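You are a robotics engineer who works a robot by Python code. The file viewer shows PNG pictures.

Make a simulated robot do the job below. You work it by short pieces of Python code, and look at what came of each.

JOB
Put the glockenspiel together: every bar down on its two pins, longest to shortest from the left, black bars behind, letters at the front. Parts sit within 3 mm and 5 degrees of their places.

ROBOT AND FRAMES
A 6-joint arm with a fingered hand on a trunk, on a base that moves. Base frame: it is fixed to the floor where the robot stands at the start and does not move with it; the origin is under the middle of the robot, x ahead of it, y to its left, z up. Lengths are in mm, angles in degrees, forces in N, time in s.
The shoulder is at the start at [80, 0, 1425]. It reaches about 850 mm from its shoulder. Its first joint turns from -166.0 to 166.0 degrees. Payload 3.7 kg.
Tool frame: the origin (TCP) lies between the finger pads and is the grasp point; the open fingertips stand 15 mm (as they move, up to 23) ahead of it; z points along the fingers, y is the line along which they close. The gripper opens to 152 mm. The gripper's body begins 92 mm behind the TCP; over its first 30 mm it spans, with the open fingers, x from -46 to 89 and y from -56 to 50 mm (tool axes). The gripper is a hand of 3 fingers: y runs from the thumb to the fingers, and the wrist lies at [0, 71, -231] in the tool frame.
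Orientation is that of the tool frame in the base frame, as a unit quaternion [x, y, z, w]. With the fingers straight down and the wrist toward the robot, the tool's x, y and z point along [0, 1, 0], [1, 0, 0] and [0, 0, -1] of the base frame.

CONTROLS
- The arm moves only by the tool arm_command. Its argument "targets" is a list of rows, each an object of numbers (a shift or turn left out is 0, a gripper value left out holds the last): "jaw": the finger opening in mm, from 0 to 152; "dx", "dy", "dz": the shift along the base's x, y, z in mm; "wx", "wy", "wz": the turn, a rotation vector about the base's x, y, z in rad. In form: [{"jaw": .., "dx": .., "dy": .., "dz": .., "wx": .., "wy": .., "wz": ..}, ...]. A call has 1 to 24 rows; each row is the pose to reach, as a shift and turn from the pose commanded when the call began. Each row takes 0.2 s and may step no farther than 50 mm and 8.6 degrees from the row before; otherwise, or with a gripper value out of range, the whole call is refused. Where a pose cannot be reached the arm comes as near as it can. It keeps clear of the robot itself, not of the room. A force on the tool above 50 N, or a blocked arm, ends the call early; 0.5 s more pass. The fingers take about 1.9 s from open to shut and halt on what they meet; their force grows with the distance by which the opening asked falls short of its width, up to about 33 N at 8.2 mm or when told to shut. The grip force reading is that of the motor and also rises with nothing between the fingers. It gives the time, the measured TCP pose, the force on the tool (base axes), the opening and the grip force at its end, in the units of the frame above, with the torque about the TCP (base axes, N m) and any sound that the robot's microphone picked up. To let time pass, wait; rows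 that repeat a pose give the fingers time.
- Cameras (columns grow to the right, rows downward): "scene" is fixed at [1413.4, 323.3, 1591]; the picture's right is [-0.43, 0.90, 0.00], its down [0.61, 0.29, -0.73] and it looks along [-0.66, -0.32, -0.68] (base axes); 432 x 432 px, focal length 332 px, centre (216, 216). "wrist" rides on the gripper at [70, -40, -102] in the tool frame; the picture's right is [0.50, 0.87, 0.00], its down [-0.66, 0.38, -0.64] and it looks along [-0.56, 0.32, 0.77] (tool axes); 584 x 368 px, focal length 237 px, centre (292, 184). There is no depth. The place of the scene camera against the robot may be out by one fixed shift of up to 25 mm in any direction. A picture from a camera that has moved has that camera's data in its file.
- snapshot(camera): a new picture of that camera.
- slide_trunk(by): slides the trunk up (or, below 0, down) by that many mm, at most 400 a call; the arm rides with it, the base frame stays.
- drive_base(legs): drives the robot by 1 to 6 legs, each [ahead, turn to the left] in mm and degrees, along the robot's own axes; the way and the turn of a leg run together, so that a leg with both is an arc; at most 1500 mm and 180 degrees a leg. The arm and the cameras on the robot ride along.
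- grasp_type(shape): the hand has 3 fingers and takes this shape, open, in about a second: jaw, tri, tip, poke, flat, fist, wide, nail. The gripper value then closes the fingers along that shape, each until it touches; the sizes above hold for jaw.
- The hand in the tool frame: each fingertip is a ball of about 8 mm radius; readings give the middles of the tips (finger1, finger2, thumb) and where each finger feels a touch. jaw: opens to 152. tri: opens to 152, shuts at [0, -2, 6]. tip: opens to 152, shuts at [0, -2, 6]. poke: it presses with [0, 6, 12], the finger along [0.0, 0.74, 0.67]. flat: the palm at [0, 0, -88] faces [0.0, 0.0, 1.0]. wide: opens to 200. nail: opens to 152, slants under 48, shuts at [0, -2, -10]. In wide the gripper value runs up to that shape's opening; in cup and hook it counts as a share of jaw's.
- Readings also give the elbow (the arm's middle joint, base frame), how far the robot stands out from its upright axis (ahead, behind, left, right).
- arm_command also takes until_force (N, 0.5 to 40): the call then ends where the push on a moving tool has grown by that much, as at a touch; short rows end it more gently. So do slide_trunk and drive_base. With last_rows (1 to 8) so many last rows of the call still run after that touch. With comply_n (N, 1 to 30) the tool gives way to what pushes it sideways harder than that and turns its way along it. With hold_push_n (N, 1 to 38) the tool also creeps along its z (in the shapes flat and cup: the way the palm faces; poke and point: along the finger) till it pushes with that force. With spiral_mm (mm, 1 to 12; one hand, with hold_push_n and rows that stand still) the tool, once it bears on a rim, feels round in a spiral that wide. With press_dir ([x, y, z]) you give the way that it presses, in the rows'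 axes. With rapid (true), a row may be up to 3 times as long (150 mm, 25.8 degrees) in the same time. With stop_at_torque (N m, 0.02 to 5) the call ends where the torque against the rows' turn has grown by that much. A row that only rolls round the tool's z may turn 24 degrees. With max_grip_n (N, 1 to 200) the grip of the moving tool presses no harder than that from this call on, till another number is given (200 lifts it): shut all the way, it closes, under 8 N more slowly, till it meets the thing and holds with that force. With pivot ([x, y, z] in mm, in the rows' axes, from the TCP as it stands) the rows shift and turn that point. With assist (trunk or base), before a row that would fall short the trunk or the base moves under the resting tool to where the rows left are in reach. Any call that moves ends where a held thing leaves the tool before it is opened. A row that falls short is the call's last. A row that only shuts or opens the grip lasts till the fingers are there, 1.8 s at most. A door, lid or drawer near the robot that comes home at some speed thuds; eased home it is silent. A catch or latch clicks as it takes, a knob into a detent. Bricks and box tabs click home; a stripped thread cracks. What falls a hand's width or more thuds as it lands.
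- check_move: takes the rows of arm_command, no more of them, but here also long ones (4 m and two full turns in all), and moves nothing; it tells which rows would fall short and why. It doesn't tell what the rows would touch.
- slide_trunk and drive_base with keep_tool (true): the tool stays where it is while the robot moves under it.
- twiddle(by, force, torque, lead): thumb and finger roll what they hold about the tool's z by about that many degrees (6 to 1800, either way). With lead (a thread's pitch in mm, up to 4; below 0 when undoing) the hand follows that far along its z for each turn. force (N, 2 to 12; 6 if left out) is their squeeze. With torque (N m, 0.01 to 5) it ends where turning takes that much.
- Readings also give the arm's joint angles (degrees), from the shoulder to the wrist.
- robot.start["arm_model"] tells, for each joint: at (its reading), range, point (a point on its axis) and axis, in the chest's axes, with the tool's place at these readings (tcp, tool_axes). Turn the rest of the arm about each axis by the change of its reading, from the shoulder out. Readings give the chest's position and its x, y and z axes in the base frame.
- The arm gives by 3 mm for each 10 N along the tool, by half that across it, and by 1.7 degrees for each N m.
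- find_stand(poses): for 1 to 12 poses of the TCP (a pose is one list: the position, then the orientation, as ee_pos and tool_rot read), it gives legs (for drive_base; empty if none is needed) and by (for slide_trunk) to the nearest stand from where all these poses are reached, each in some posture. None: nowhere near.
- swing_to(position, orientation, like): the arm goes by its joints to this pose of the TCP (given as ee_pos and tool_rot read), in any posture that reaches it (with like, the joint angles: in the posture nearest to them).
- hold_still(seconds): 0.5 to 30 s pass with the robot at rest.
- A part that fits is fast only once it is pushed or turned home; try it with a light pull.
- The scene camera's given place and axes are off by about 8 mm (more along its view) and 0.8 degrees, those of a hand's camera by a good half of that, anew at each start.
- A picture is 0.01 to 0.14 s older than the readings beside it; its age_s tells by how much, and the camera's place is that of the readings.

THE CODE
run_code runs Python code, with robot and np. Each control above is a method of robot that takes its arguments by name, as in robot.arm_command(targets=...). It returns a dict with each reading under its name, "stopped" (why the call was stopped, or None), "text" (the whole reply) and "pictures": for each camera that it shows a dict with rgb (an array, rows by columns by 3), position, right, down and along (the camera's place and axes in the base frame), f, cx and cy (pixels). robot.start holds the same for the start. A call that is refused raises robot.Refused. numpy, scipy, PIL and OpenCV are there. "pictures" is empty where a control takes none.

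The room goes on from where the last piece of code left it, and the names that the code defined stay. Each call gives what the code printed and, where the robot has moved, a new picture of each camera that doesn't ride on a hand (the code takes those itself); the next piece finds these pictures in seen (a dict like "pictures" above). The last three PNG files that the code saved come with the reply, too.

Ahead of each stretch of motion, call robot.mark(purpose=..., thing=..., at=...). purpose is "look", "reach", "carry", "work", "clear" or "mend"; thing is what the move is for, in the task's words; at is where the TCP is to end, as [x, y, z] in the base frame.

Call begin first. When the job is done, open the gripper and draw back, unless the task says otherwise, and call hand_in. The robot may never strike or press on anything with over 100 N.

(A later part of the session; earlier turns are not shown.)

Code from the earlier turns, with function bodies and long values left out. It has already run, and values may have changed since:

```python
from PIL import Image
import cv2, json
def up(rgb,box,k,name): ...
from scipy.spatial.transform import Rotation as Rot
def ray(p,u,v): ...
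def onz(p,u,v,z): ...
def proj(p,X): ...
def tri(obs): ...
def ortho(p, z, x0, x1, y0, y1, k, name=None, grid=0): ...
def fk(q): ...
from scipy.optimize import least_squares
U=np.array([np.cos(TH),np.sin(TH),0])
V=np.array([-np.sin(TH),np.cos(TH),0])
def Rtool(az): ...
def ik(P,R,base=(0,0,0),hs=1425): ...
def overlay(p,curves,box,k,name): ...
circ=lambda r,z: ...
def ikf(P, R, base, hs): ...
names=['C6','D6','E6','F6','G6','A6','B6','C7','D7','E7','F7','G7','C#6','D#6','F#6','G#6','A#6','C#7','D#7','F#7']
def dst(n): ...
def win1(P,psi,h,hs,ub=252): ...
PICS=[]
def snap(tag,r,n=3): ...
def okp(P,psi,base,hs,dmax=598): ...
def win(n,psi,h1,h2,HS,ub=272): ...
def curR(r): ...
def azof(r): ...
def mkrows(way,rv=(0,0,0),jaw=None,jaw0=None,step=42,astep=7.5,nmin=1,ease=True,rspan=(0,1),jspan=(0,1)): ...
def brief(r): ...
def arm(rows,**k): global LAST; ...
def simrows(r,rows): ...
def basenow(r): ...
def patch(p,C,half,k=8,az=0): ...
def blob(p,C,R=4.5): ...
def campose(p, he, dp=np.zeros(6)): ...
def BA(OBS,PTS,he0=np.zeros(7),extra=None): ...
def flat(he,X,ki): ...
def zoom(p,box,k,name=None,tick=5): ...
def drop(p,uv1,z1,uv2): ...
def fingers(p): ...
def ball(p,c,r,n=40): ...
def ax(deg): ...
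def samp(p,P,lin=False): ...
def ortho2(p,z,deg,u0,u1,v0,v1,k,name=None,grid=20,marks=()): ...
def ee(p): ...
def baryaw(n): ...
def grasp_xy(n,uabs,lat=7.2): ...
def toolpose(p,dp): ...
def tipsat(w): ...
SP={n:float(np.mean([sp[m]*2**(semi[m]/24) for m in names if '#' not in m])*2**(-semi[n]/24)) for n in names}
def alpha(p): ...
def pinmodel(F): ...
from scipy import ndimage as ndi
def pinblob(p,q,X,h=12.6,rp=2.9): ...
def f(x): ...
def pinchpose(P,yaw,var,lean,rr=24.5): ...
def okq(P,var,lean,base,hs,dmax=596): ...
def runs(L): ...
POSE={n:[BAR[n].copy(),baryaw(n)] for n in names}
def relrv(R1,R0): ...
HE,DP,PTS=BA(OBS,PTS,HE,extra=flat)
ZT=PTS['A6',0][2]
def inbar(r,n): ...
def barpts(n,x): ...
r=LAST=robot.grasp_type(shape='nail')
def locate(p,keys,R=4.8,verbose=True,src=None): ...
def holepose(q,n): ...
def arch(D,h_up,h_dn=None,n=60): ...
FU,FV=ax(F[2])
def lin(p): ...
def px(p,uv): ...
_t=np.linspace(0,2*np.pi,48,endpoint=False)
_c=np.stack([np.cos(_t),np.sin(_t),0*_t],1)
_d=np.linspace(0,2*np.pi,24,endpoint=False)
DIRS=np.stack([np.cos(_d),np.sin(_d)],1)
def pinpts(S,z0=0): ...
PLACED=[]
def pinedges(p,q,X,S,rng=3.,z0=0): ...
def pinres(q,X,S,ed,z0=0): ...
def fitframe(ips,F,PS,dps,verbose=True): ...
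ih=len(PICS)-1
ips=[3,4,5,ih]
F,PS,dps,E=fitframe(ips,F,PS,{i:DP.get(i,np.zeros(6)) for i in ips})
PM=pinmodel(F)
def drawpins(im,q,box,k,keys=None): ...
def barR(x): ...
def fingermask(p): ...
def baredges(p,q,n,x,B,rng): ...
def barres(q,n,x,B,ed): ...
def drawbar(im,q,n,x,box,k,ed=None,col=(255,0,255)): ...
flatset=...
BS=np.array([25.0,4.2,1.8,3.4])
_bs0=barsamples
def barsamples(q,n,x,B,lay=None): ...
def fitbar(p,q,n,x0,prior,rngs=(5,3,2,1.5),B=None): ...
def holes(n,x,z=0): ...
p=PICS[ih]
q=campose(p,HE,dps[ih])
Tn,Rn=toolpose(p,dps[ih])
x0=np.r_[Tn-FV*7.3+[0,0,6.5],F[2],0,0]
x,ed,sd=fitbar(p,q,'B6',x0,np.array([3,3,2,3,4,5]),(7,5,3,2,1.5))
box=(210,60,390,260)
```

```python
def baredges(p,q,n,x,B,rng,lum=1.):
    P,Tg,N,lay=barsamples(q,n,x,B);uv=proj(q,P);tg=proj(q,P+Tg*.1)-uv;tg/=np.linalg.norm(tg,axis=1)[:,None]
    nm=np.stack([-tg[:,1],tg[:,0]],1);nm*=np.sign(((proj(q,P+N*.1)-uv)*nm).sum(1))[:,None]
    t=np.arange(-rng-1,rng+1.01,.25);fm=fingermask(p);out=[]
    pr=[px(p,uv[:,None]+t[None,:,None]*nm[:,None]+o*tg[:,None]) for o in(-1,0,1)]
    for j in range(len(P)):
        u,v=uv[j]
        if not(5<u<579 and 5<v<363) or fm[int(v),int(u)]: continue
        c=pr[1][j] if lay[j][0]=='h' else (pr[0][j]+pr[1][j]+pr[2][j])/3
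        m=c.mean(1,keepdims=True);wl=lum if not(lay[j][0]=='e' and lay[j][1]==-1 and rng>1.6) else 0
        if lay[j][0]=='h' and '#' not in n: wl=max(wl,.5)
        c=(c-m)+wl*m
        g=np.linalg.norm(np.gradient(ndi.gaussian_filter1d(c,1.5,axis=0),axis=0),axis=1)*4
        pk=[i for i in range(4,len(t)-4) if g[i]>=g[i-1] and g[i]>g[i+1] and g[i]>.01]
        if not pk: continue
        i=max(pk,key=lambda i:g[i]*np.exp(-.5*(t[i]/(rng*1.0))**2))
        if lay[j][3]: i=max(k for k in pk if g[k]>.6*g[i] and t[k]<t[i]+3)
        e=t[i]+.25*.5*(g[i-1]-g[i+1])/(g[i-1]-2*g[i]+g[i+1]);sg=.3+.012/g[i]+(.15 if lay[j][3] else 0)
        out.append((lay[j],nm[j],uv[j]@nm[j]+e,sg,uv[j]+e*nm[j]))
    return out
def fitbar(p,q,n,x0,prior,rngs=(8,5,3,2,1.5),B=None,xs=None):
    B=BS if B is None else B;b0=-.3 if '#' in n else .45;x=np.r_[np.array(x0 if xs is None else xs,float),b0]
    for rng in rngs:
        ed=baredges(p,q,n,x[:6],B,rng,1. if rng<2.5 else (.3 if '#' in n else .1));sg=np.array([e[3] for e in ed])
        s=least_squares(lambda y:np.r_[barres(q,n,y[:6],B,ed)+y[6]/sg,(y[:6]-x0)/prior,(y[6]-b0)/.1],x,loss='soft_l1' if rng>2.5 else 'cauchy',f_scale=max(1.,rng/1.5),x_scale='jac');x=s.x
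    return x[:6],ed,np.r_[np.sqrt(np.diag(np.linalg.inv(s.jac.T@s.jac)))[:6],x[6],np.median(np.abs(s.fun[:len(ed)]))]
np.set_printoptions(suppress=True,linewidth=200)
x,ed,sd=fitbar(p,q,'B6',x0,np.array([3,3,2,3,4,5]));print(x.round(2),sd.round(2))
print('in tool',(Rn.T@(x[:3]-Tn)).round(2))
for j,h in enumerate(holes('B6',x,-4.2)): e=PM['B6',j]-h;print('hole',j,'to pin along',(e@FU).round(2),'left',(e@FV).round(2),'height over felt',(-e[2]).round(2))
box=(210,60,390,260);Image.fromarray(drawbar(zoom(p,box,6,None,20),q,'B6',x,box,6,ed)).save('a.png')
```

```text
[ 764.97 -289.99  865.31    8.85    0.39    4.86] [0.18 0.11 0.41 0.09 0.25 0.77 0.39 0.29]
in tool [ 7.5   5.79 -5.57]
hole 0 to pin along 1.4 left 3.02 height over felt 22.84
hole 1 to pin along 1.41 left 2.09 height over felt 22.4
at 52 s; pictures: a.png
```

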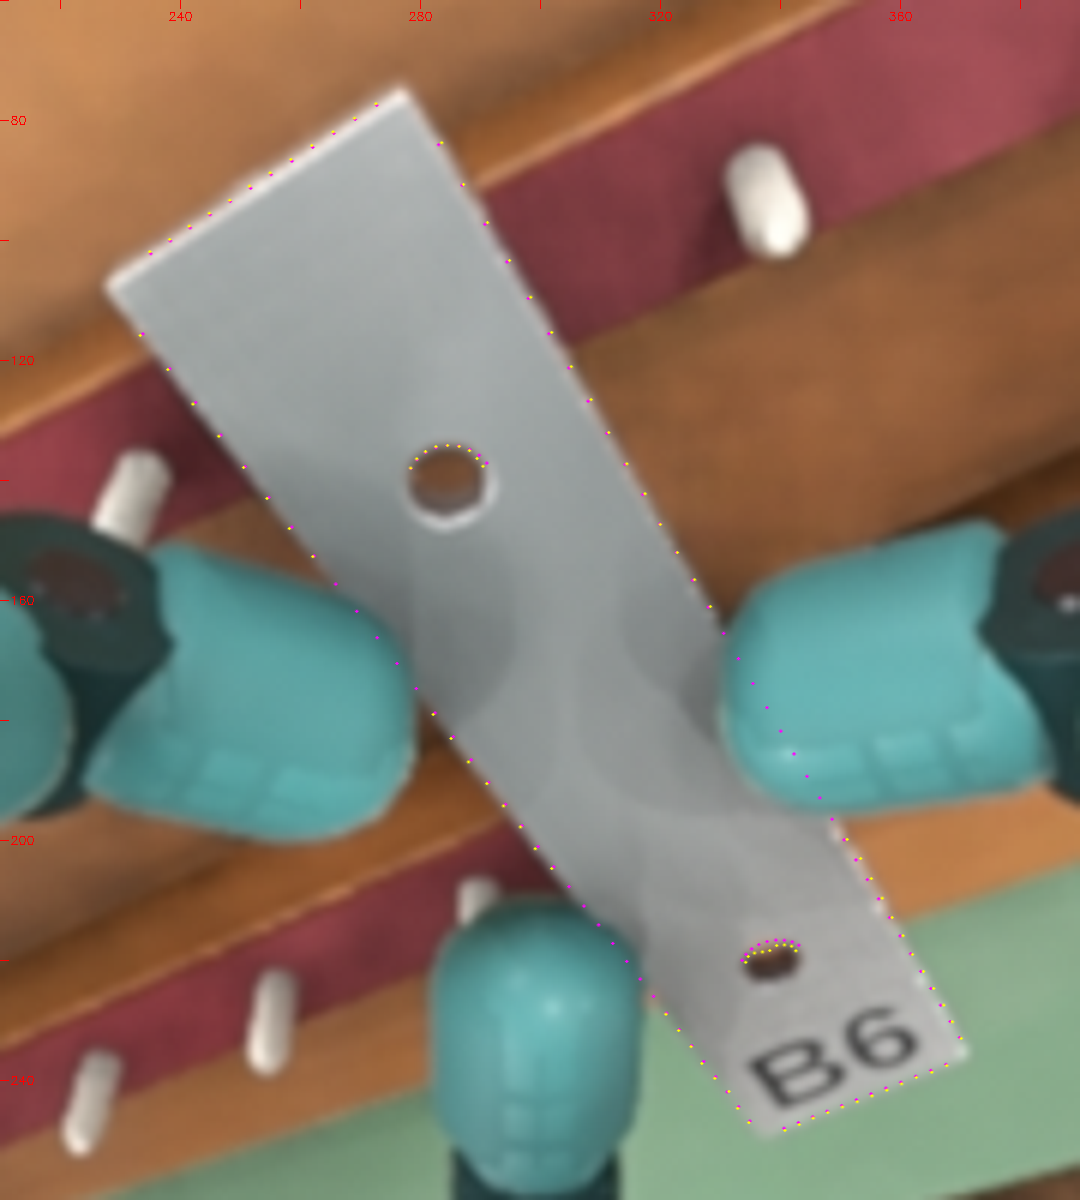

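```python
def alignmove(n,x,Tn,h,kroll=.7,kpitch=1.,lat=0.):
    xd=np.r_[(PM[n,0]+PM[n,1])/2+[0,0,h+4.2]+FV*lat,F[2],x[4]*(1-kpitch),x[5]*(1-kroll)]
    xd[:2]+=(barR(xd)@[0,0,3.2])[:2]
    Rd=barR(xd)@barR(x).T
    return xd[:3]+Rd@(Tn-x[:3])-Tn,Rot.from_matrix(Rd).as_rotvec()
def row(D,rv=(0,0,0),**k): return dict(dx=float(D[0]),dy=float(D[1]),dz=float(D[2]),wx=float(rv[0]),wy=float(rv[1]),wz=float(rv[2]),**k)
def locframe(p,dp0=None,verbose=True,rngs=(5,3,2)):
    dp=np.zeros(6) if dp0 is None else dp0
    for rng in rngs:
        q=campose(p,HE,dp);E={k:e for k,X in PM.items() if k[0] not in PLACED for e in [pinedges(p,q,X,PS,rng)] if e}
        E2={k:e for k,X in PM.items() if k[0] in PLACED and '#' in k[0] for e in [pinedges(p,q,X,PS,rng,4.2)] if e}
        f=lambda d:np.concatenate([d/np.r_[[.6]*3,[.0012]*3]]+[pinres(campose(p,HE,d),PM[k],PS,e)/.6 for k,e in E.items()]+[pinres(campose(p,HE,d),PM[k],PS,e,4.2)/1.2 for k,e in E2.items()])
        s=least_squares(f,dp,loss='soft_l1',x_scale='jac');dp=s.x
    if verbose: print('pins',len(E),len(E2),'dp',dp[:3].round(2),np.degrees(dp[3:]).round(2),'med',np.median(np.abs(s.fun[6:])*.6).round(2) if len(s.fun)>6 else None)
    return dp
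def intool(x,Tn,Rn): return Rn.T@(x[:3]-Tn),Rn.T@barR(x)
def fromtool(g,Tn,Rn): return np.r_[Tn+Rn@g[0],Rot.from_matrix(Rn@g[1]).as_euler('ZYX',degrees=True)]
def report(n,x):
    print('yaw err',(x[3]-F[2]).round(2),'pitch',x[4].round(1),'roll',x[5].round(1),'| pin minus hole (along,left,height):',[[float((e@FU).round(2)),float((e@FV).round(2)),float((-e[2]).round(1))] for j,h in enumerate(holes(n,x,-4.2)) for e in [PM[n,j]-h]])
def measure(n,r,g,name='a.png',prior=(1.5,1.5,1,2,2,3),rngs=(4,2.4,1.5),box=(190,40,430,280),k=4):
    p=snap('m'+n,r,4);dp=locframe(p);q=campose(p,HE,dp);Tn,Rn=toolpose(p,dp)
    x,ed,sd=fitbar(p,q,n,fromtool(g,Tn,Rn),np.array(prior),rngs);g2=intool(x,Tn,Rn);print('in tool',g2[0].round(2),'edges',len(ed),'sd',sd.round(2));report(n,x)
    if name: Image.fromarray(drawpins(drawbar(zoom(p,box,k,None,20),q,n,x,box,k,ed),q,box,k)).save(name)
    p['dp']=dp;return x,Tn,Rn,g2
G=intool(x,Tn,Rn)
D,rv=alignmove('B6',x,Tn,15.7);print(D,np.degrees(rv))
r=arm([row(D*[.6,.6,.3],rv*.5),row(D*[1,1,.7],rv),row(D,rv)])
x,Tn,Rn,G=measure('B6',r,G,k=5)
```

```text
[ 1.18072129  2.65598907 -7.44394743] [-3.31045457 -0.88445159 -0.81922015]
t 53.3 ee [765.5, -276.8, 850.8] az -142.65 F [0.0, -0.2, -1.1] w 31.7 g 4.0 q [-45.7, 34.7, 0.0, 62.6, 34.3, -78.6, 112.0] stop None
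pins 11 0 dp [ 0.14 -0.47  0.48] [-0.08 -0.03 -0.05] med 0.12
in tool [ 7.42  5.84 -5.66] edges 92 sd [0.15 0.08 0.35 0.08 0.21 0.66 0.42 0.35]
yaw err -0.24 pitch 0.0 roll 1.5 | pin minus hole (along,left,height): [[0.4, -0.56, 15.3], [0.4, -0.29, 15.2]]
at 53 s; pictures: scene, a.png
```

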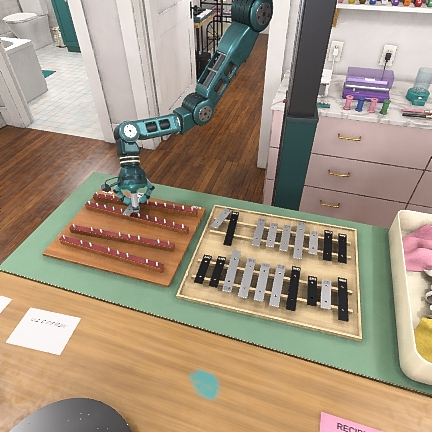

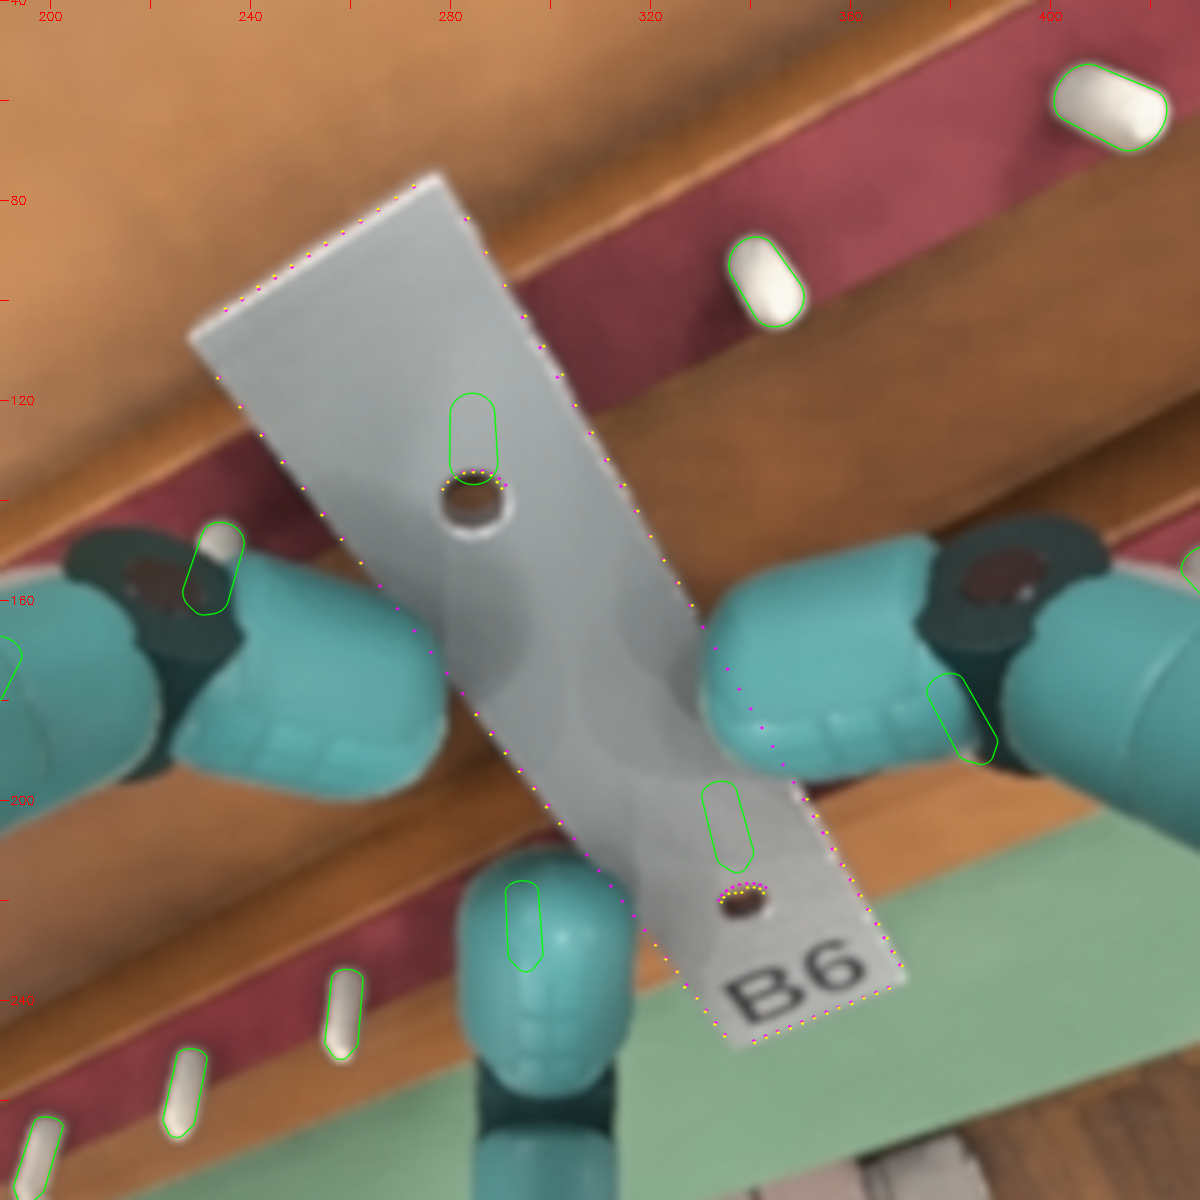

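```python
D,rv=alignmove('B6',x,Tn,7.,kroll=0);print(D)
r=arm([row(D*[1,1,.1],rv),row(D*[1,1,.4],rv),row(D*[1,1,.7],rv),row(D,rv)],until_force=2.5);print(r.get('touch'))
x,Tn,Rn,G=measure('B6',r,G,k=4)
```

```text
[ 0.41384226 -0.33906726 -8.25469264]
t 54.9 ee [766.0, -277.8, 843.1] az -142.65 F [0.1, 0.4, -0.4] w 31.8 g 5.3 q [-45.7, 35.0, 0.0, 60.4, 34.6, -77.1, 110.9] stop stopped in row 4: the force on the tool changed by as much as was asked; the commanded pose now lies on the row's line, as far along as the tool got
[[17.2, 11.2, -2.4], [-13.6, 12.5, -3.8], [5.3, -17.8, -3.7]]
pins 10 0 dp [-0.42  0.38  1.33] [-0.03 -0.01  0.01] med 0.15
in tool [ 7.5   5.76 -5.27] edges 92 sd [0.13 0.07 0.3  0.07 0.19 0.63 0.46 0.34]
yaw err -0.13 pitch 0.7 roll 2.3 | pin minus hole (along,left,height): [[-0.12, -0.27, 7.8], [-0.11, -0.13, 7.0]]
at 55 s; pictures: scene, a.png
```

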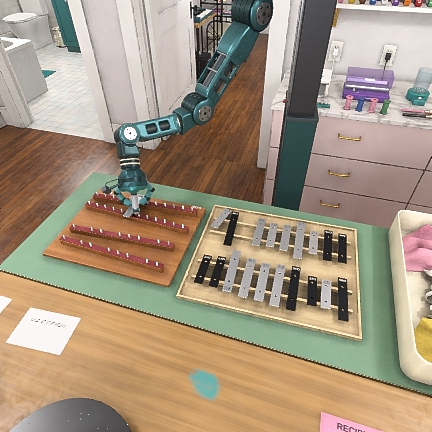

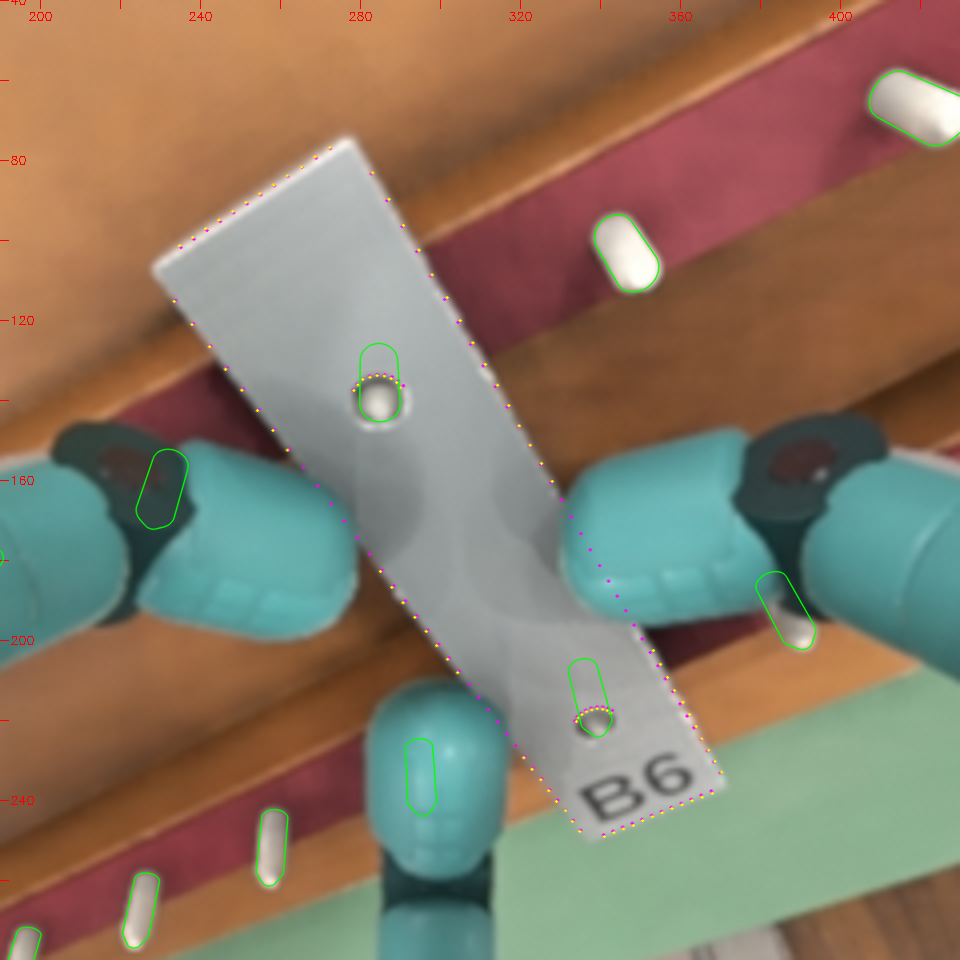

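```python
robot.mark(purpose='clear',thing='bar B6',at=[766,-278,875])
r=arm([dict(jaw=40.)]);print(r['fingertips'],r.get('touch'))
p=snap('relB6',r);dp=locframe(p);q=campose(p,HE,dp)
def seated(n): return np.r_[(PM[n,0]+PM[n,1])/2+[0,0,4.2],F[2],0,0]
x,ed,sd=fitbar(p,q,'B6',seated('B6'),np.array([1,1,3,1.5,3,5]),(4,2.4,1.5));report('B6',x)
box=(190,40,430,280);Image.fromarray(drawbar(zoom(p,box,4,None,20),q,'B6',seated('B6'),box,4)).save('a.png')
for n in names:
    if n not in('B6','A6','C#6'): POSE[n]=[(PTS[n,0]+PTS[n,1])/2,baryaw(n)]
def gpose(c,yaw,psi,dz=0):
    a_,b_=ax(yaw);side=1 if psi in(-150,90,30+1000) else -1
    return np.array(c)+b_*7.6*side+[0,0,-6+dz],Rtool(yaw+psi)
def okr(c,yaw,psi,base,hs,dzs=(0,35),dmax=600):
    for dz in dzs:
        T,R=gpose(c,yaw,psi,dz);q,d,e=ikf(T,R,base,hs)
        if q is None or d>dmax or q[5]<-113 or abs(q[6])>170 or q[3]>142 or (psi==-150 and q[6]<0): return False
        eu=e@U
        if (e[2]<930 and eu>=537) or (eu<537 and np.hypot(537-eu,max(e[2]-815,0))<105): return False
    return True
HH=list(range(-60,61,15));HS=list(range(1120,1480,30))
todo=[n for n in names if n not in('B6','D6')]
def sets(n,psi,ub,c,HH=HH):
    b=U*ub+V*c;y=POSE[n][1] if n!='D6' else POSE[n][1]
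    return ({(h,hs) for h in HH for hs in HS if okr(POSE[n][0],y,psi,(b[0],b[1],9+h),hs)},{(h,hs) for h in HH for hs in HS if okr(seated(n)[:3],F[2],psi,(b[0],b[1],9+h),hs,(7,35))})
def fm(S): return '-' if not S else 'h%d..%d/%d..%d'%(min(a for a,_ in S),max(a for a,_ in S),min(a for _,a in S),max(a for _,a in S))
for ub,c in ((251,-39),(262,20),(262,-150),(262,-240)):
    print('stand',ub,c)
    for n in todo:
        o=[]
        for psi in(-150,-90):
            a1,a2=sets(n,psi,ub,c);o.append('%s => %s both %s'%(fm(a1),fm(a2),fm(a1&a2)) if (a1 and a2) else ('src only '+fm(a1) if a1 else 'dst only '+fm(a2) if a2 else '-'))
        print('  %-4s'%n,' || '.join(o))
```

```text
t 55.9 ee [766.6, -277.9, 844.2] az -142.65 F [0.1, -1.8, 2.2] w 39.5 g 0.1 q [-45.7, 35.1, 0.0, 60.4, 34.6, -77.2, 110.9] stop None
[[24.6, 13.7, -9.8], [-23.3, 14.3, -10.3], [0.8, -28.4, -9.8]] [None, [-37.1, 18.8, -7.2], [-4.6, -38.9, -5.9]]
pins 9 0 dp [-0.08 -0.47  1.26] [-0.05 -0.01 -0.02] med 0.13
yaw err 0.29 pitch 0.3 roll 0.1 | pin minus hole (along,left,height): [[0.33, 0.14, -0.3], [0.34, -0.18, -0.7]]
stand 251 -39
  C6   h30..60/1210..1450 => h-60..60/1180..1450 both h30..60/1210..1450 || h-60..60/1180..1450 => h-60..45/1390..1450 both h-60..45/1390..1450
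  E6   h-60..60/1120..1360 => h-60..60/1150..1450 both h-60..60/1150..1360 || h-45..60/1120..1240 => h-60..15/1390..1420 both -
  F6   h-60..60/1120..1390 => h-60..60/1150..1450 both h-60..60/1150..1390 || h-60..45/1120..1270 => h-60..-15/1390..1390 both -
  G6   h-60..60/1120..1360 => h-60..60/1120..1450 both h-60..60/1120..1360 || h-45..45/1120..1270 => h-60..-60/1360..1360 both -
  A6   h-60..60/1210..1450 => h-60..60/1120..1450 both h-60..60/1210..1450 || src only h-60..60/1270..1450
  C7   h0..60/1210..1450 => h-60..45/1120..1390 both h30..30/1240..1240 || src only h-60..60/1210..1450
  D7   h-60..60/1210..1450 => h-60..30/1120..1360 both h-30..15/1210..1330 || src only h-60..60/1240..1450
  E7   h-60..60/1180..1450 => h-60..0/1120..1300 both h-60..0/1210..1300 || src only h-60..60/1300..1450
  F7   h60..60/1390..1450 => h-60..-15/1120..1240 both - || src only h-60..60/1180..1450
  G7   src only h45..60/1150..1270 || src only h0..45/1120..1180
  C#6  h-60..60/1210..1450 => h-60..45/1120..1360 both h-60..45/1210..1360 || src only h-60..60/1330..1450
  D#6  h-30..60/1120..1330 => h-60..45/1120..1330 both h-30..45/1120..1330 || src only h-30..60/1120..1240
  F#6  h60..60/1210..1210 => h-60..15/1120..1270 both - || -
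  G#6  dst only h-60..0/1120..1210 || src only h-60..60/1150..1450
  A#6  - || src only h-60..60/1120..1450
  C#7  src only h-60..60/1120..1360 || src only h-45..30/1120..1240
  D#7  src only h-60..60/1120..1360 || src only h-45..15/1120..1210
  F#7  src only h0..60/1120..1330 || src only h-15..45/1120..1210
stand 262 20
  C6   h0..60/1210..1450 => h-60..60/1180..1450 both h0..60/1210..1450 || h-60..60/1210..1450 => h-60..0/1390..1450 both h-60..0/1390..1450
  E6   h-60..60/1120..1390 => h-60..60/1120..1450 both h-60..60/1120..1390 || h-60..60/1120..1300 => h-45..-30/1390..1390 both -
  F6   h-60..60/1120..1390 => h-60..60/1120..1450 both h-60..60/1120..1390 || src only h-60..45/1120..1270
  G6   h-60..60/1120..1390 => h-60..60/1120..1420 both h-60..60/1120..1390 || src only h-60..60/1120..1270
  A6   h-60..60/1210..1450 => h-60..45/1120..1390 both h-60..45/1210..1390 || src only h-60..60/1300..1450
  C7   h-60..60/1210..1450 => h-60..15/1120..1330 both h-15..0/1210..1300 || src only h-60..60/1240..1450
  D7   h-60..60/1210..1450 => h-60..-15/1120..1270 both h-60..-15/1210..1270 || src only h-60..60/1270..1450
  E7   h-60..60/1180..1450 => h-60..-30/1120..1180 both - || src only h-60..60/1330..1450
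  F7   src only h15..60/1210..1450 || src only h-60..60/1210..1450
  G7   src only h0..60/1120..1360 || src only h-30..60/1120..1270
  C#6  h-60..60/1210..1450 => h-60..30/1120..1330 both h-60..30/1210..1330 || src only h-60..60/1360..1450
  D#6  h-60..60/1150..1390 => h-60..30/1120..1300 both h-60..15/1150..1300 || src only h-60..60/1120..1300
  F#6  h15..60/1120..1330 => h-60..-15/1120..1180 both - || src only h-15..60/1120..1210
  G#6  src only h45..60/1330..1450 || src only h-60..60/1180..1450
  A#6  - || src only h-60..60/1180..1450
  C#7  src only h-60..60/1120..1360 || src only h-60..15/1120..1240
  D#7  src only h-60..60/1120..1360 || src only h-45..-30/1150..1180
  F#7  src only h-60..60/1120..1360 || src only h-45..60/1120..1270
stand 262 -150
  C6   dst only h-60..60/1210..1450 || h-60..60/1150..1450 => h-60..60/1360..1450 both h-60..60/1360..1450
  E6   h30..60/1120..1330 => h-60..60/1210..1450 both h30..60/1210..1330 || h-15..60/1120..1210 => h-60..60/1390..1450 both -
  F6   h-45..60/1120..1360 => h-60..60/1210..1450 both h-45..60/1210..1360 || h-45..60/1120..1270 => h-60..45/1390..1450 both -
  G6   h0..60/1120..1330 => h-60..60/1180..1450 both h0..60/1180..1330 || h-30..60/1120..1240 => h-60..45/1390..1450 both -
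  A6   h30..60/1210..1450 => h-60..60/1180..1450 both h30..60/1210..1450 || h-60..60/1210..1450 => h-60..30/1390..1450 both h-60..30/1390..1450
  C7   dst only h-60..60/1150..1450 || h-60..60/1180..1450 => h-60..-45/1390..1390 both h-60..-45/1390..1390
  D7   h45..60/1300..1450 => h-60..60/1120..1450 both h60..60/1300..1330 || src only h-60..60/1180..1450
  E7   h0..60/1210..1450 => h-60..60/1120..1450 both h0..60/1210..1420 || src only h-60..60/1240..1450
  F7   dst only h-60..60/1120..1420 || src only h-60..60/1120..1450
  G7   dst only h-60..45/1120..1390 || -
  C#6  h-60..60/1210..1450 => h-60..60/1120..1420 both h-60..60/1210..1420 || h-60..60/1270..1450 => h-60..30/1150..1270 both -
  D#6  dst only h-60..60/1120..1390 || h0..45/1120..1180 => h-60..0/1150..1270 both -
  F#6  dst only h-60..60/1120..1360 || -
  G#6  dst only h-60..60/1120..1360 || src only h-60..60/1120..1420
  A#6  dst only h-60..45/1120..1330 || src only h-60..60/1120..1390
  C#7  h-60..60/1120..1390 => h-60..15/1120..1270 both h-60..15/1120..1270 || src only h-60..60/1120..1270
  D#7  h-60..60/1120..1390 => h-60..0/1120..1210 both h-60..-15/1120..1210 || src only h-60..60/1120..1270
  F#7  - || -
stand 262 -240
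  C6   dst only h-60..60/1210..1450 || h-60..60/1120..1420 => h-60..60/1300..1450 both h-45..60/1300..1420
  E6   dst only h-60..60/1210..1450 || dst only h-60..60/1330..1450
  F6   h30..60/1120..1330 => h-60..60/1210..1450 both h30..60/1210..1330 || h-15..60/1120..1240 => h-60..60/1360..1450 both -
  G6   dst only h-60..60/1210..1450 || h0..45/1120..1150 => h-60..60/1360..1450 both -
  A6   dst only h-60..60/1210..1450 || h-60..60/1180..1450 => h-60..60/1390..1450 both h-60..60/1390..1450
  C7   dst only h-60..60/1180..1450 || h-60..60/1120..1450 => h-60..15/1390..1450 both h-15..15/1420..1420
  D7   dst only h-60..60/1180..1450 || h-60..60/1150..1450 => h-60..0/1390..1450 both h-30..0/1420..1450
  E7   dst only h-60..60/1180..1450 || h-60..60/1210..1450 => h-60..-15/1390..1420 both h-60..-15/1390..1420
  F7   dst only h-60..60/1150..1450 || h-60..60/1120..1390 => h-60..-15/1390..1390 both -
  G7   dst only h-60..60/1120..1450 || -
  C#6  h15..60/1210..1450 => h-60..60/1120..1420 both h15..60/1210..1420 || h-60..60/1210..1450 => h-60..60/1120..1330 both h-60..15/1210..1330
  D#6  dst only h-60..60/1120..1420 || dst only h-60..45/1120..1300
  F#6  dst only h-60..60/1120..1420 || dst only h-60..30/1150..1270
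  G#6  dst only h-60..60/1120..1390 || h-45..60/1120..1330 => h-60..0/1150..1270 both h-15..0/1240..1270
  A#6  dst only h-60..60/1120..1390 || h-15..60/1120..1300 => h-60..-15/1150..1240 both -
  C#7  h-60..60/1120..1360 => h-60..45/1120..1360 both h-60..45/1150..1330 || src only h-45..60/1120..1270
  D#7  h-60..60/1120..1360 => h-60..45/1120..1330 both h-60..45/1120..1330 || src only h-45..60/1120..1270
  F#7  dst only h-60..15/1120..1270 || -
at 56 s; pictures: scene, a.png
```

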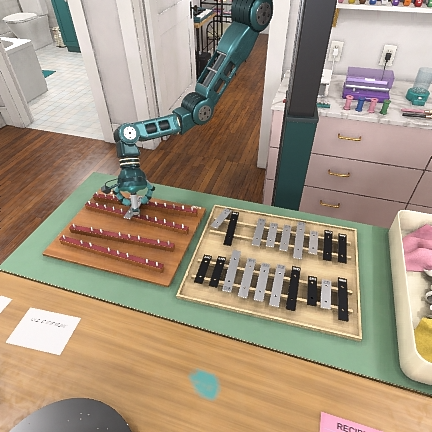

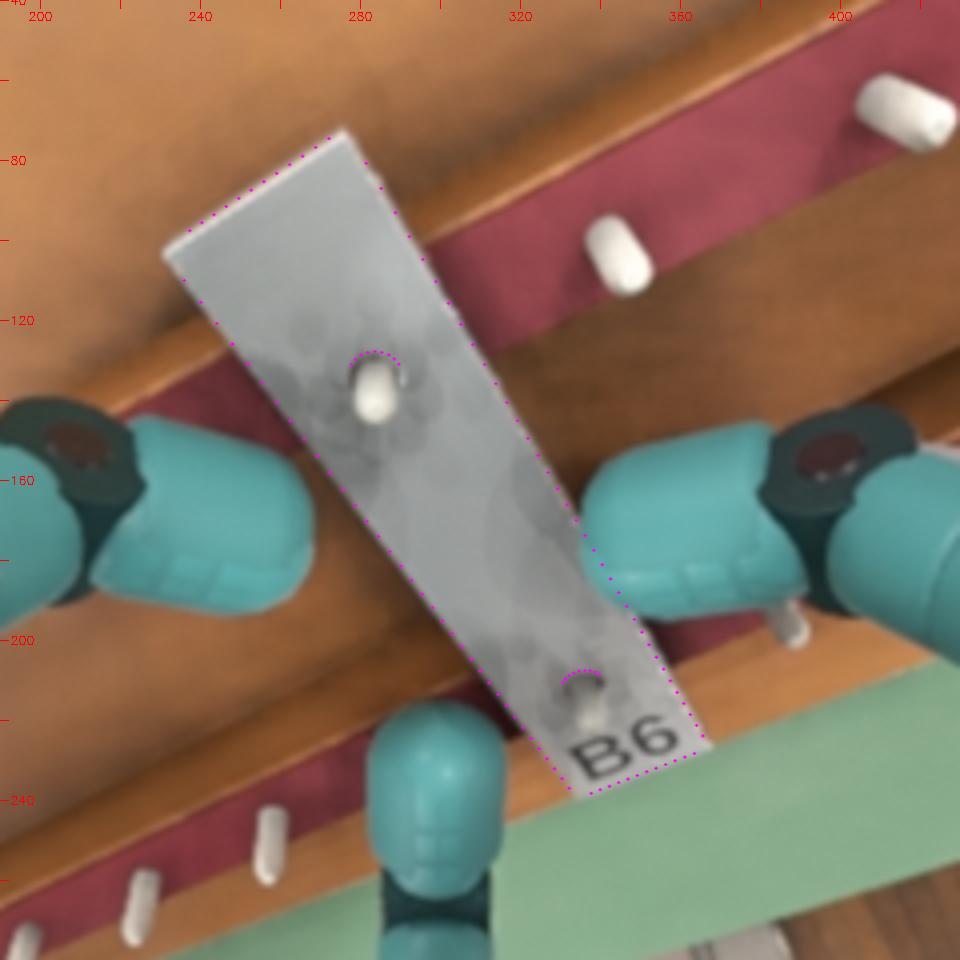

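```python
PLACED=['B6'];SEAT={'B6':x}
JAW=37.
def sideof(psi): return 1 if psi in(-150,90) else -1   # +1: the single finger on the bar's right
def graspT(c,yaw,psi,zc,lat=7.6,along=0.):
    a_,b_=ax(yaw);T=np.array(c)+b_*lat*sideof(psi)+a_*along;T[2]=zc-10;return T,Rtool(yaw+psi)
def checked(rows):
    t=robot.check_move(targets=rows)['text']
    if not t.startswith('every'): print(t,simrows(LAST,rows));raise RuntimeError('out of reach')
    return rows
def goto(T,R,h_up,h_dn,start=None,step=45,**k):
    D=T-(np.array(LAST['ee_pos']) if start is None else start)
    return arm(checked(mkrows(arch(D,h_up,h_dn),relrv(R,curR(LAST)),step=step,rspan=(.12,.9))),**k)
def lookbar(n,name='a.png',rngs=(2.4,2,1.5),prior=(3,3,.5,4,.05,.05),box=(150,0,470,300),k=3):
    p=snap('pre'+n,LAST,3);q=campose(p,HE);Tn,Rn=toolpose(p,np.zeros(6))
    x0=np.r_[POSE[n][0][:2],ZT,POSE[n][1],0,0];best=None;a_,b_=ax(x0[3])
    for da,db,dy in [(0,0,0),(1.5,0,0),(-1.5,0,0),(0,1.5,0),(0,-1.5,0),(0,3,0),(0,-3,0),(0,0,2),(0,0,-2)]:
        x,ed,sd=fitbar(p,q,n,x0,np.array(prior),rngs,xs=x0+np.r_[a_*da+b_*db,dy,0,0])
        rs=barres(q,n,x,BS,ed)+sd[6]/np.array([e[3] for e in ed]);sc=sum(np.exp(-.5*v*v)/e[3]*(1 if e[0][0]=='s' else 2) for v,e in zip(rs,ed))
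        if best is None or sc>best[0]: best=(sc,x,ed,sd)
    sc,x,ed,sd=best;print(n,'seen minus map',(x-x0).round(2),'edges',len(ed),'score',round(sc),'med',sd[7].round(2))
    if name: Image.fromarray(drawbar(zoom(p,box,k,None,20),q,n,x,box,k,ed)).save(name)
    return x,Tn,Rn
T,R=graspT(POSE['C#6'][0],POSE['C#6'][1],-150,ZT+20+90)
robot.mark(purpose='reach',thing='bar C#6',at=(T-[0,0,106]).round().tolist())
D=T-np.array(LAST['ee_pos']);rows=mkrows(arch(D,45,0),relrv(R,curR(LAST)),jaw=JAW,jaw0=40,jspan=(.1,.11),rspan=(.15,.9),step=45)
r=arm(checked(rows),max_grip_n=200)
r=LAST=robot.drive_base(legs=[[0,71]],keep_tool=True);brief(r);print(basenow(r))
```

```text
t 58.5 ee [701.7, 53.6, 924.5] az -137.65 F [0.8, -0.3, 0.4] w 36.1 g 0.0 q [-86.4, 19.7, 0.0, 104.9, 18.6, -88.5, 155.8] stop None
t 69.0 ee [703.0, 50.9, 925.9] az -137.65 F [0.5, 0.4, -0.7] w 36.1 g 0.0 q [-4.6, 10.0, 0.0, 119.8, 25.2, -96.7, 149.6] stop None
((253.0, -0.1, np.float64(-3.302195691366248)), 1344.9)
at 69 s; pictures: scene
```

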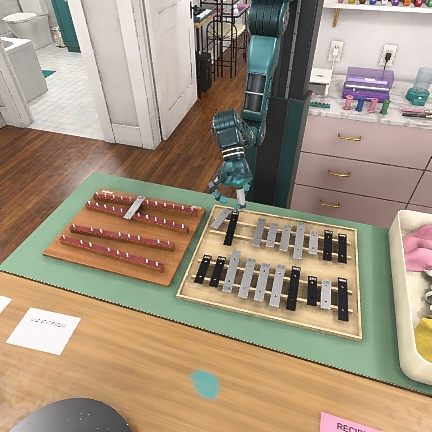

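```python
r=LAST=robot.slide_trunk(by=-90);brief(r);print(r['elbow'],r['fingertips'])
x,Tn,Rn=lookbar('C#6')
```

```text
t 70.7 ee [702.9, 50.5, 836.2] az -137.65 F [-0.4, -0.6, -0.4] w 36.1 g 0.1 q [-4.6, 10.0, 0.0, 119.7, 25.2, -96.6, 149.6] stop None
[426.7, -2.3, 929.0] [[22.7, 12.9, -9.3], [-22.1, 13.0, -9.5], [-0.3, -26.1, -9.7]]
C#6 seen minus map [-0.35 -0.69 -0.13  0.53  0.02 -0.  ] edges 100 score 291 med 0.33
at 71 s; pictures: scene, a.png
```

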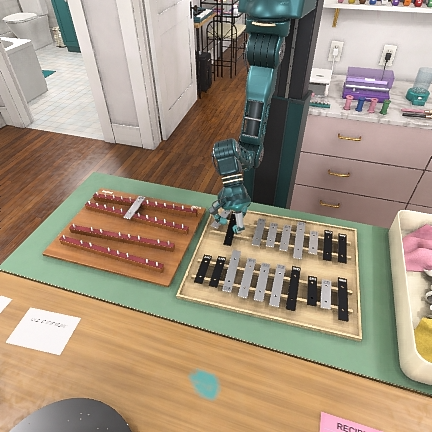

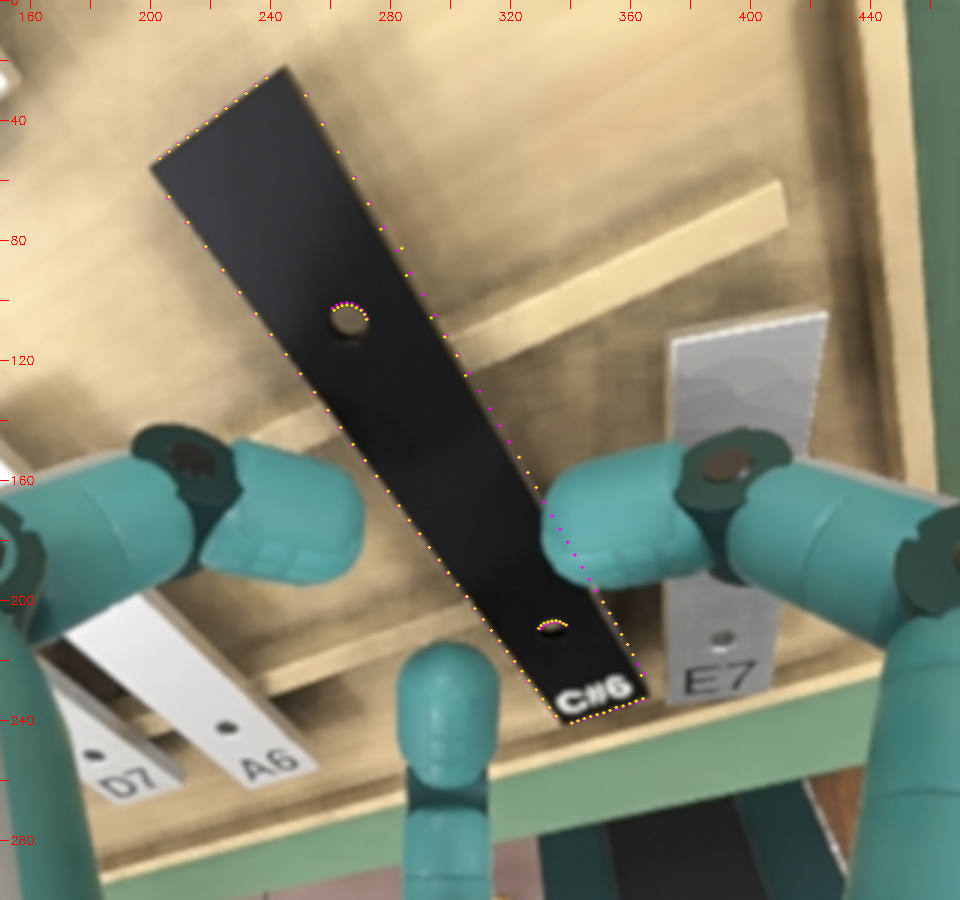

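```python
def descend(n,x,Tn,Rn,psi=-150,lat=7.6,along=0.,zc=4.3,uf=2.5):
    T,R=graspT(x[:3],x[3],psi,x[2]+zc,lat,along);D=T-Tn;rv=relrv(R,Rn);POSE[n]=[np.r_[x[:2],ZT],x[3]]
    zs=np.linspace(0,1,int(np.ceil(abs(D[2])/4.5))+1)[1:]
    rows=[row(D*[min(1,f_*2.2),min(1,f_*2.2),f_],rv*min(1,f_*2.2)) for f_ in zs]
    r=arm(checked(rows),until_force=uf);print('descend',D.round(1),np.degrees(rv).round(1));inbar(r,n);return r
def shut(n,g=7):
    r=arm([dict(jaw=0.)],max_grip_n=g);inbar(r,n);return r
r=descend('C#6',x,Tn,Rn,lat=8.2)
r=shut('C#6')
p=snap('gripC#6',r);zoom(p,(150,0,470,300),3,'a.png',20);
```

```text
t 72.0 ee [703.8, 54.2, 819.5] az -137.65 F [-0.3, 0.0, 0.3] w 36.1 g 0.0 q [-5.2, 8.7, 0.0, 117.3, 24.8, -93.0, 148.5] stop None
descend [  0.3   3.1 -17.4] [-0.2  0.1  0.2]
tips [[0.6, -17.2, 4.5], [-21.7, 21.6, 4.7], [23.1, 22.1, 4.9]] touch []
t 72.9 ee [703.8, 54.1, 819.7] az -137.65 F [1.1, 0.8, 0.9] w 30.8 g 7.5 q [-5.2, 8.7, 0.0, 117.4, 24.7, -93.1, 148.5] stop None
tips [[0.0, -17.6, 4.1], [-18.1, 18.9, 5.2], [22.1, 20.9, 5.2]] touch [[-4.0, -12.0, -2.9], [-15.0, 12.3, -3.6], [19.7, 14.4, -2.7]]
at 73 s; pictures: scene, a.png
```

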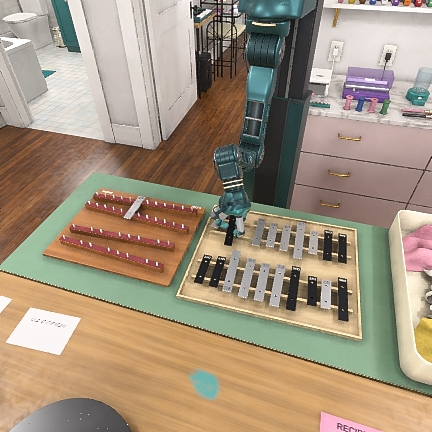

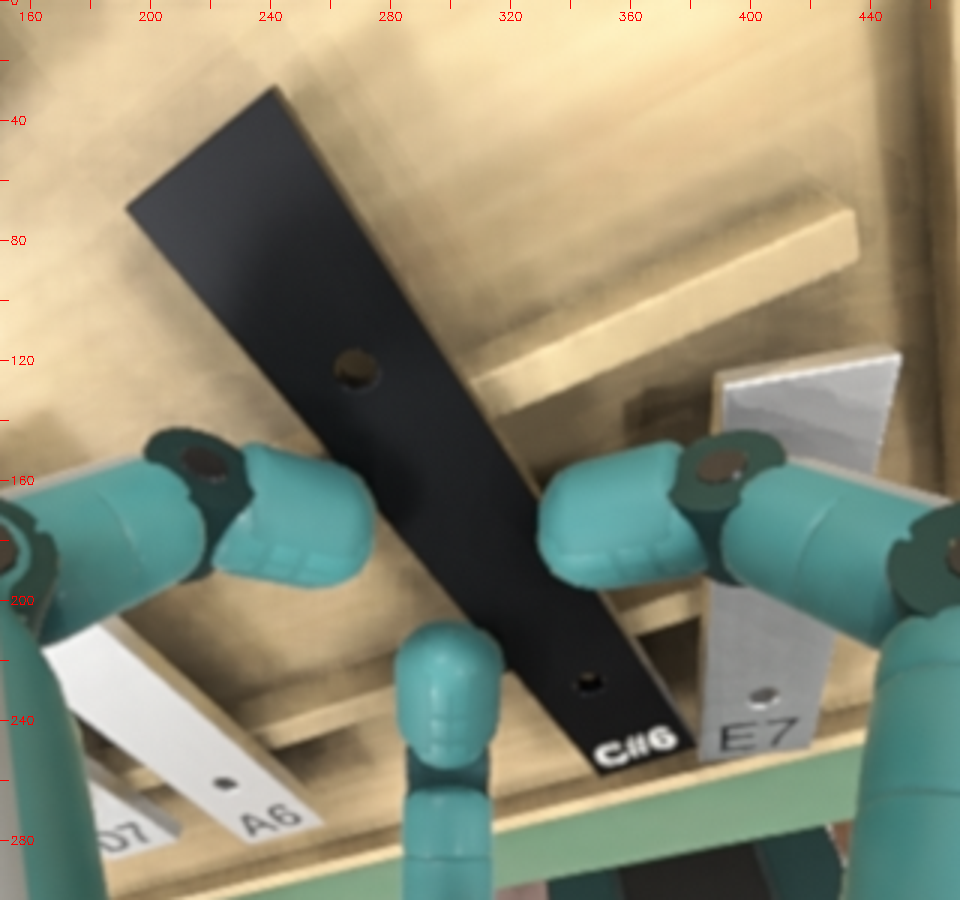

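```python
def bestfit(p,q,n,x0,prior,starts,rngs=(2.4,2,1.5)):
    best=None;a_,b_=ax(x0[3])
    for da,db,dz,dy in starts:
        x,ed,sd=fitbar(p,q,n,x0,np.array(prior),rngs,xs=x0+np.r_[a_*da+b_*db+[0,0,dz],dy,0,0])
        rs=barres(q,n,x,BS,ed)+sd[6]/np.array([e[3] for e in ed]);sc=sum(np.exp(-.5*v*v)/e[3]*(1 if e[0][0]=='s' else 2) for v,e in zip(rs,ed))
        if best is None or sc>best[0]: best=(sc,x,ed,sd)
    return best
def gripped(n,p):
    q=campose(p,HE);Tn,Rn=toolpose(p,np.zeros(6));x0=np.r_[POSE[n][0][:2],ZT,POSE[n][1],0,0]
    sc,x,ed,sd=bestfit(p,q,n,x0,(3,3,.7,5,.5,1),[(0,db,0,dy) for db in(-2,0,2) for dy in(-3,0,3)])
    print('gripped: moved by',(x-x0).round(1),'score',round(sc),'in tool',intool(x,Tn,Rn)[0].round(1));return x,Tn,Rn
def carry(n,x,Tn,Rn,h=19.,run=True):
    D,rv=alignmove(n,x,Tn,h,kroll=0,kpitch=0)
    robot.mark(purpose='carry',thing='bar '+n,at=(Tn+D-[0,0,h-8]).round().tolist())
    way=arch(D-[0,0,9],50,15);rows=[row([0,0,3.]),row([0,0,9.])]
    for w_ in mkrows(way,rv,step=42,rspan=(.15,.85)): w_['dz']+=9;rows.append(w_)
    r=arm(checked(rows));print(r['fingertips'],r.get('touch'));return r
def measure(n,r,g,name='a.png',prior=(1.5,1.5,1.2,2,2,3),box=(150,0,470,300),k=3,starts=None):
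    p=snap('m'+n,r,4);dp=locframe(p);q=campose(p,HE,dp);Tn,Rn=toolpose(p,dp);x0=fromtool(g,Tn,Rn)
    sc,x,ed,sd=bestfit(p,q,n,x0,prior,starts or [(0,0,0,0),(0,0,1.5,0),(0,0,-1.5,0),(0,0,0,2),(0,0,0,-2),(1.5,0,0,0),(-1.5,0,0,0)],(4,2.4,1.5))
    g2=intool(x,Tn,Rn);print('in tool',g2[0].round(2),'shift',(x-x0).round(1),'edges',len(ed),'score',round(sc),'sd',sd.round(2));report(n,x)
    if name: Image.fromarray(drawpins(drawbar(zoom(p,box,k,None,20),q,n,x,box,k,ed),q,box,k)).save(name)
    p['dp']=dp;return x,Tn,Rn,g2
x,Tn,Rn=gripped('C#6',p);G=intool(x,Tn,Rn)
r=carry('C#6',x,Tn,Rn)
x,Tn,Rn,G=measure('C#6',r,G,k=4)
```

```text
gripped: moved by [ 0.3 -0.6  0.1  2.  -0.  -0.8] score 252 in tool [ 7.5  4.8 -5.4]
t 75.7 ee [901.8, -80.1, 855.0] az -144.16 F [0.1, 0.4, -0.1] w 29.4 g 6.9 q [9.5, 44.6, 0.0, 63.5, 29.2, -80.6, 133.8] stop None
[[23.4, 12.9, -8.6], [-16.6, 10.1, -12.1], [-0.4, -20.9, -11.3]] [[17.4, 14.3, -1.4], [-9.6, 10.7, -3.3], [4.8, -14.5, -3.8]]
pins 7 0 dp [-0.53  0.1   1.16] [-0.02  0.03  0.01] med 0.14
in tool [ 9.14  4.79 -5.12] shift [ 1.  -1.4 -0.3 -1.2  1.7  7. ] edges 98 score 284 sd [ 0.06  0.12  0.32  0.09  0.2   0.86 -0.69  0.31]
yaw err -1.07 pitch 1.9 roll 6.1 | pin minus hole (along,left,height): [[1.89, -0.95, 20.4], [1.95, 0.63, 17.6]]
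at 76 s; pictures: scene, a.png
```

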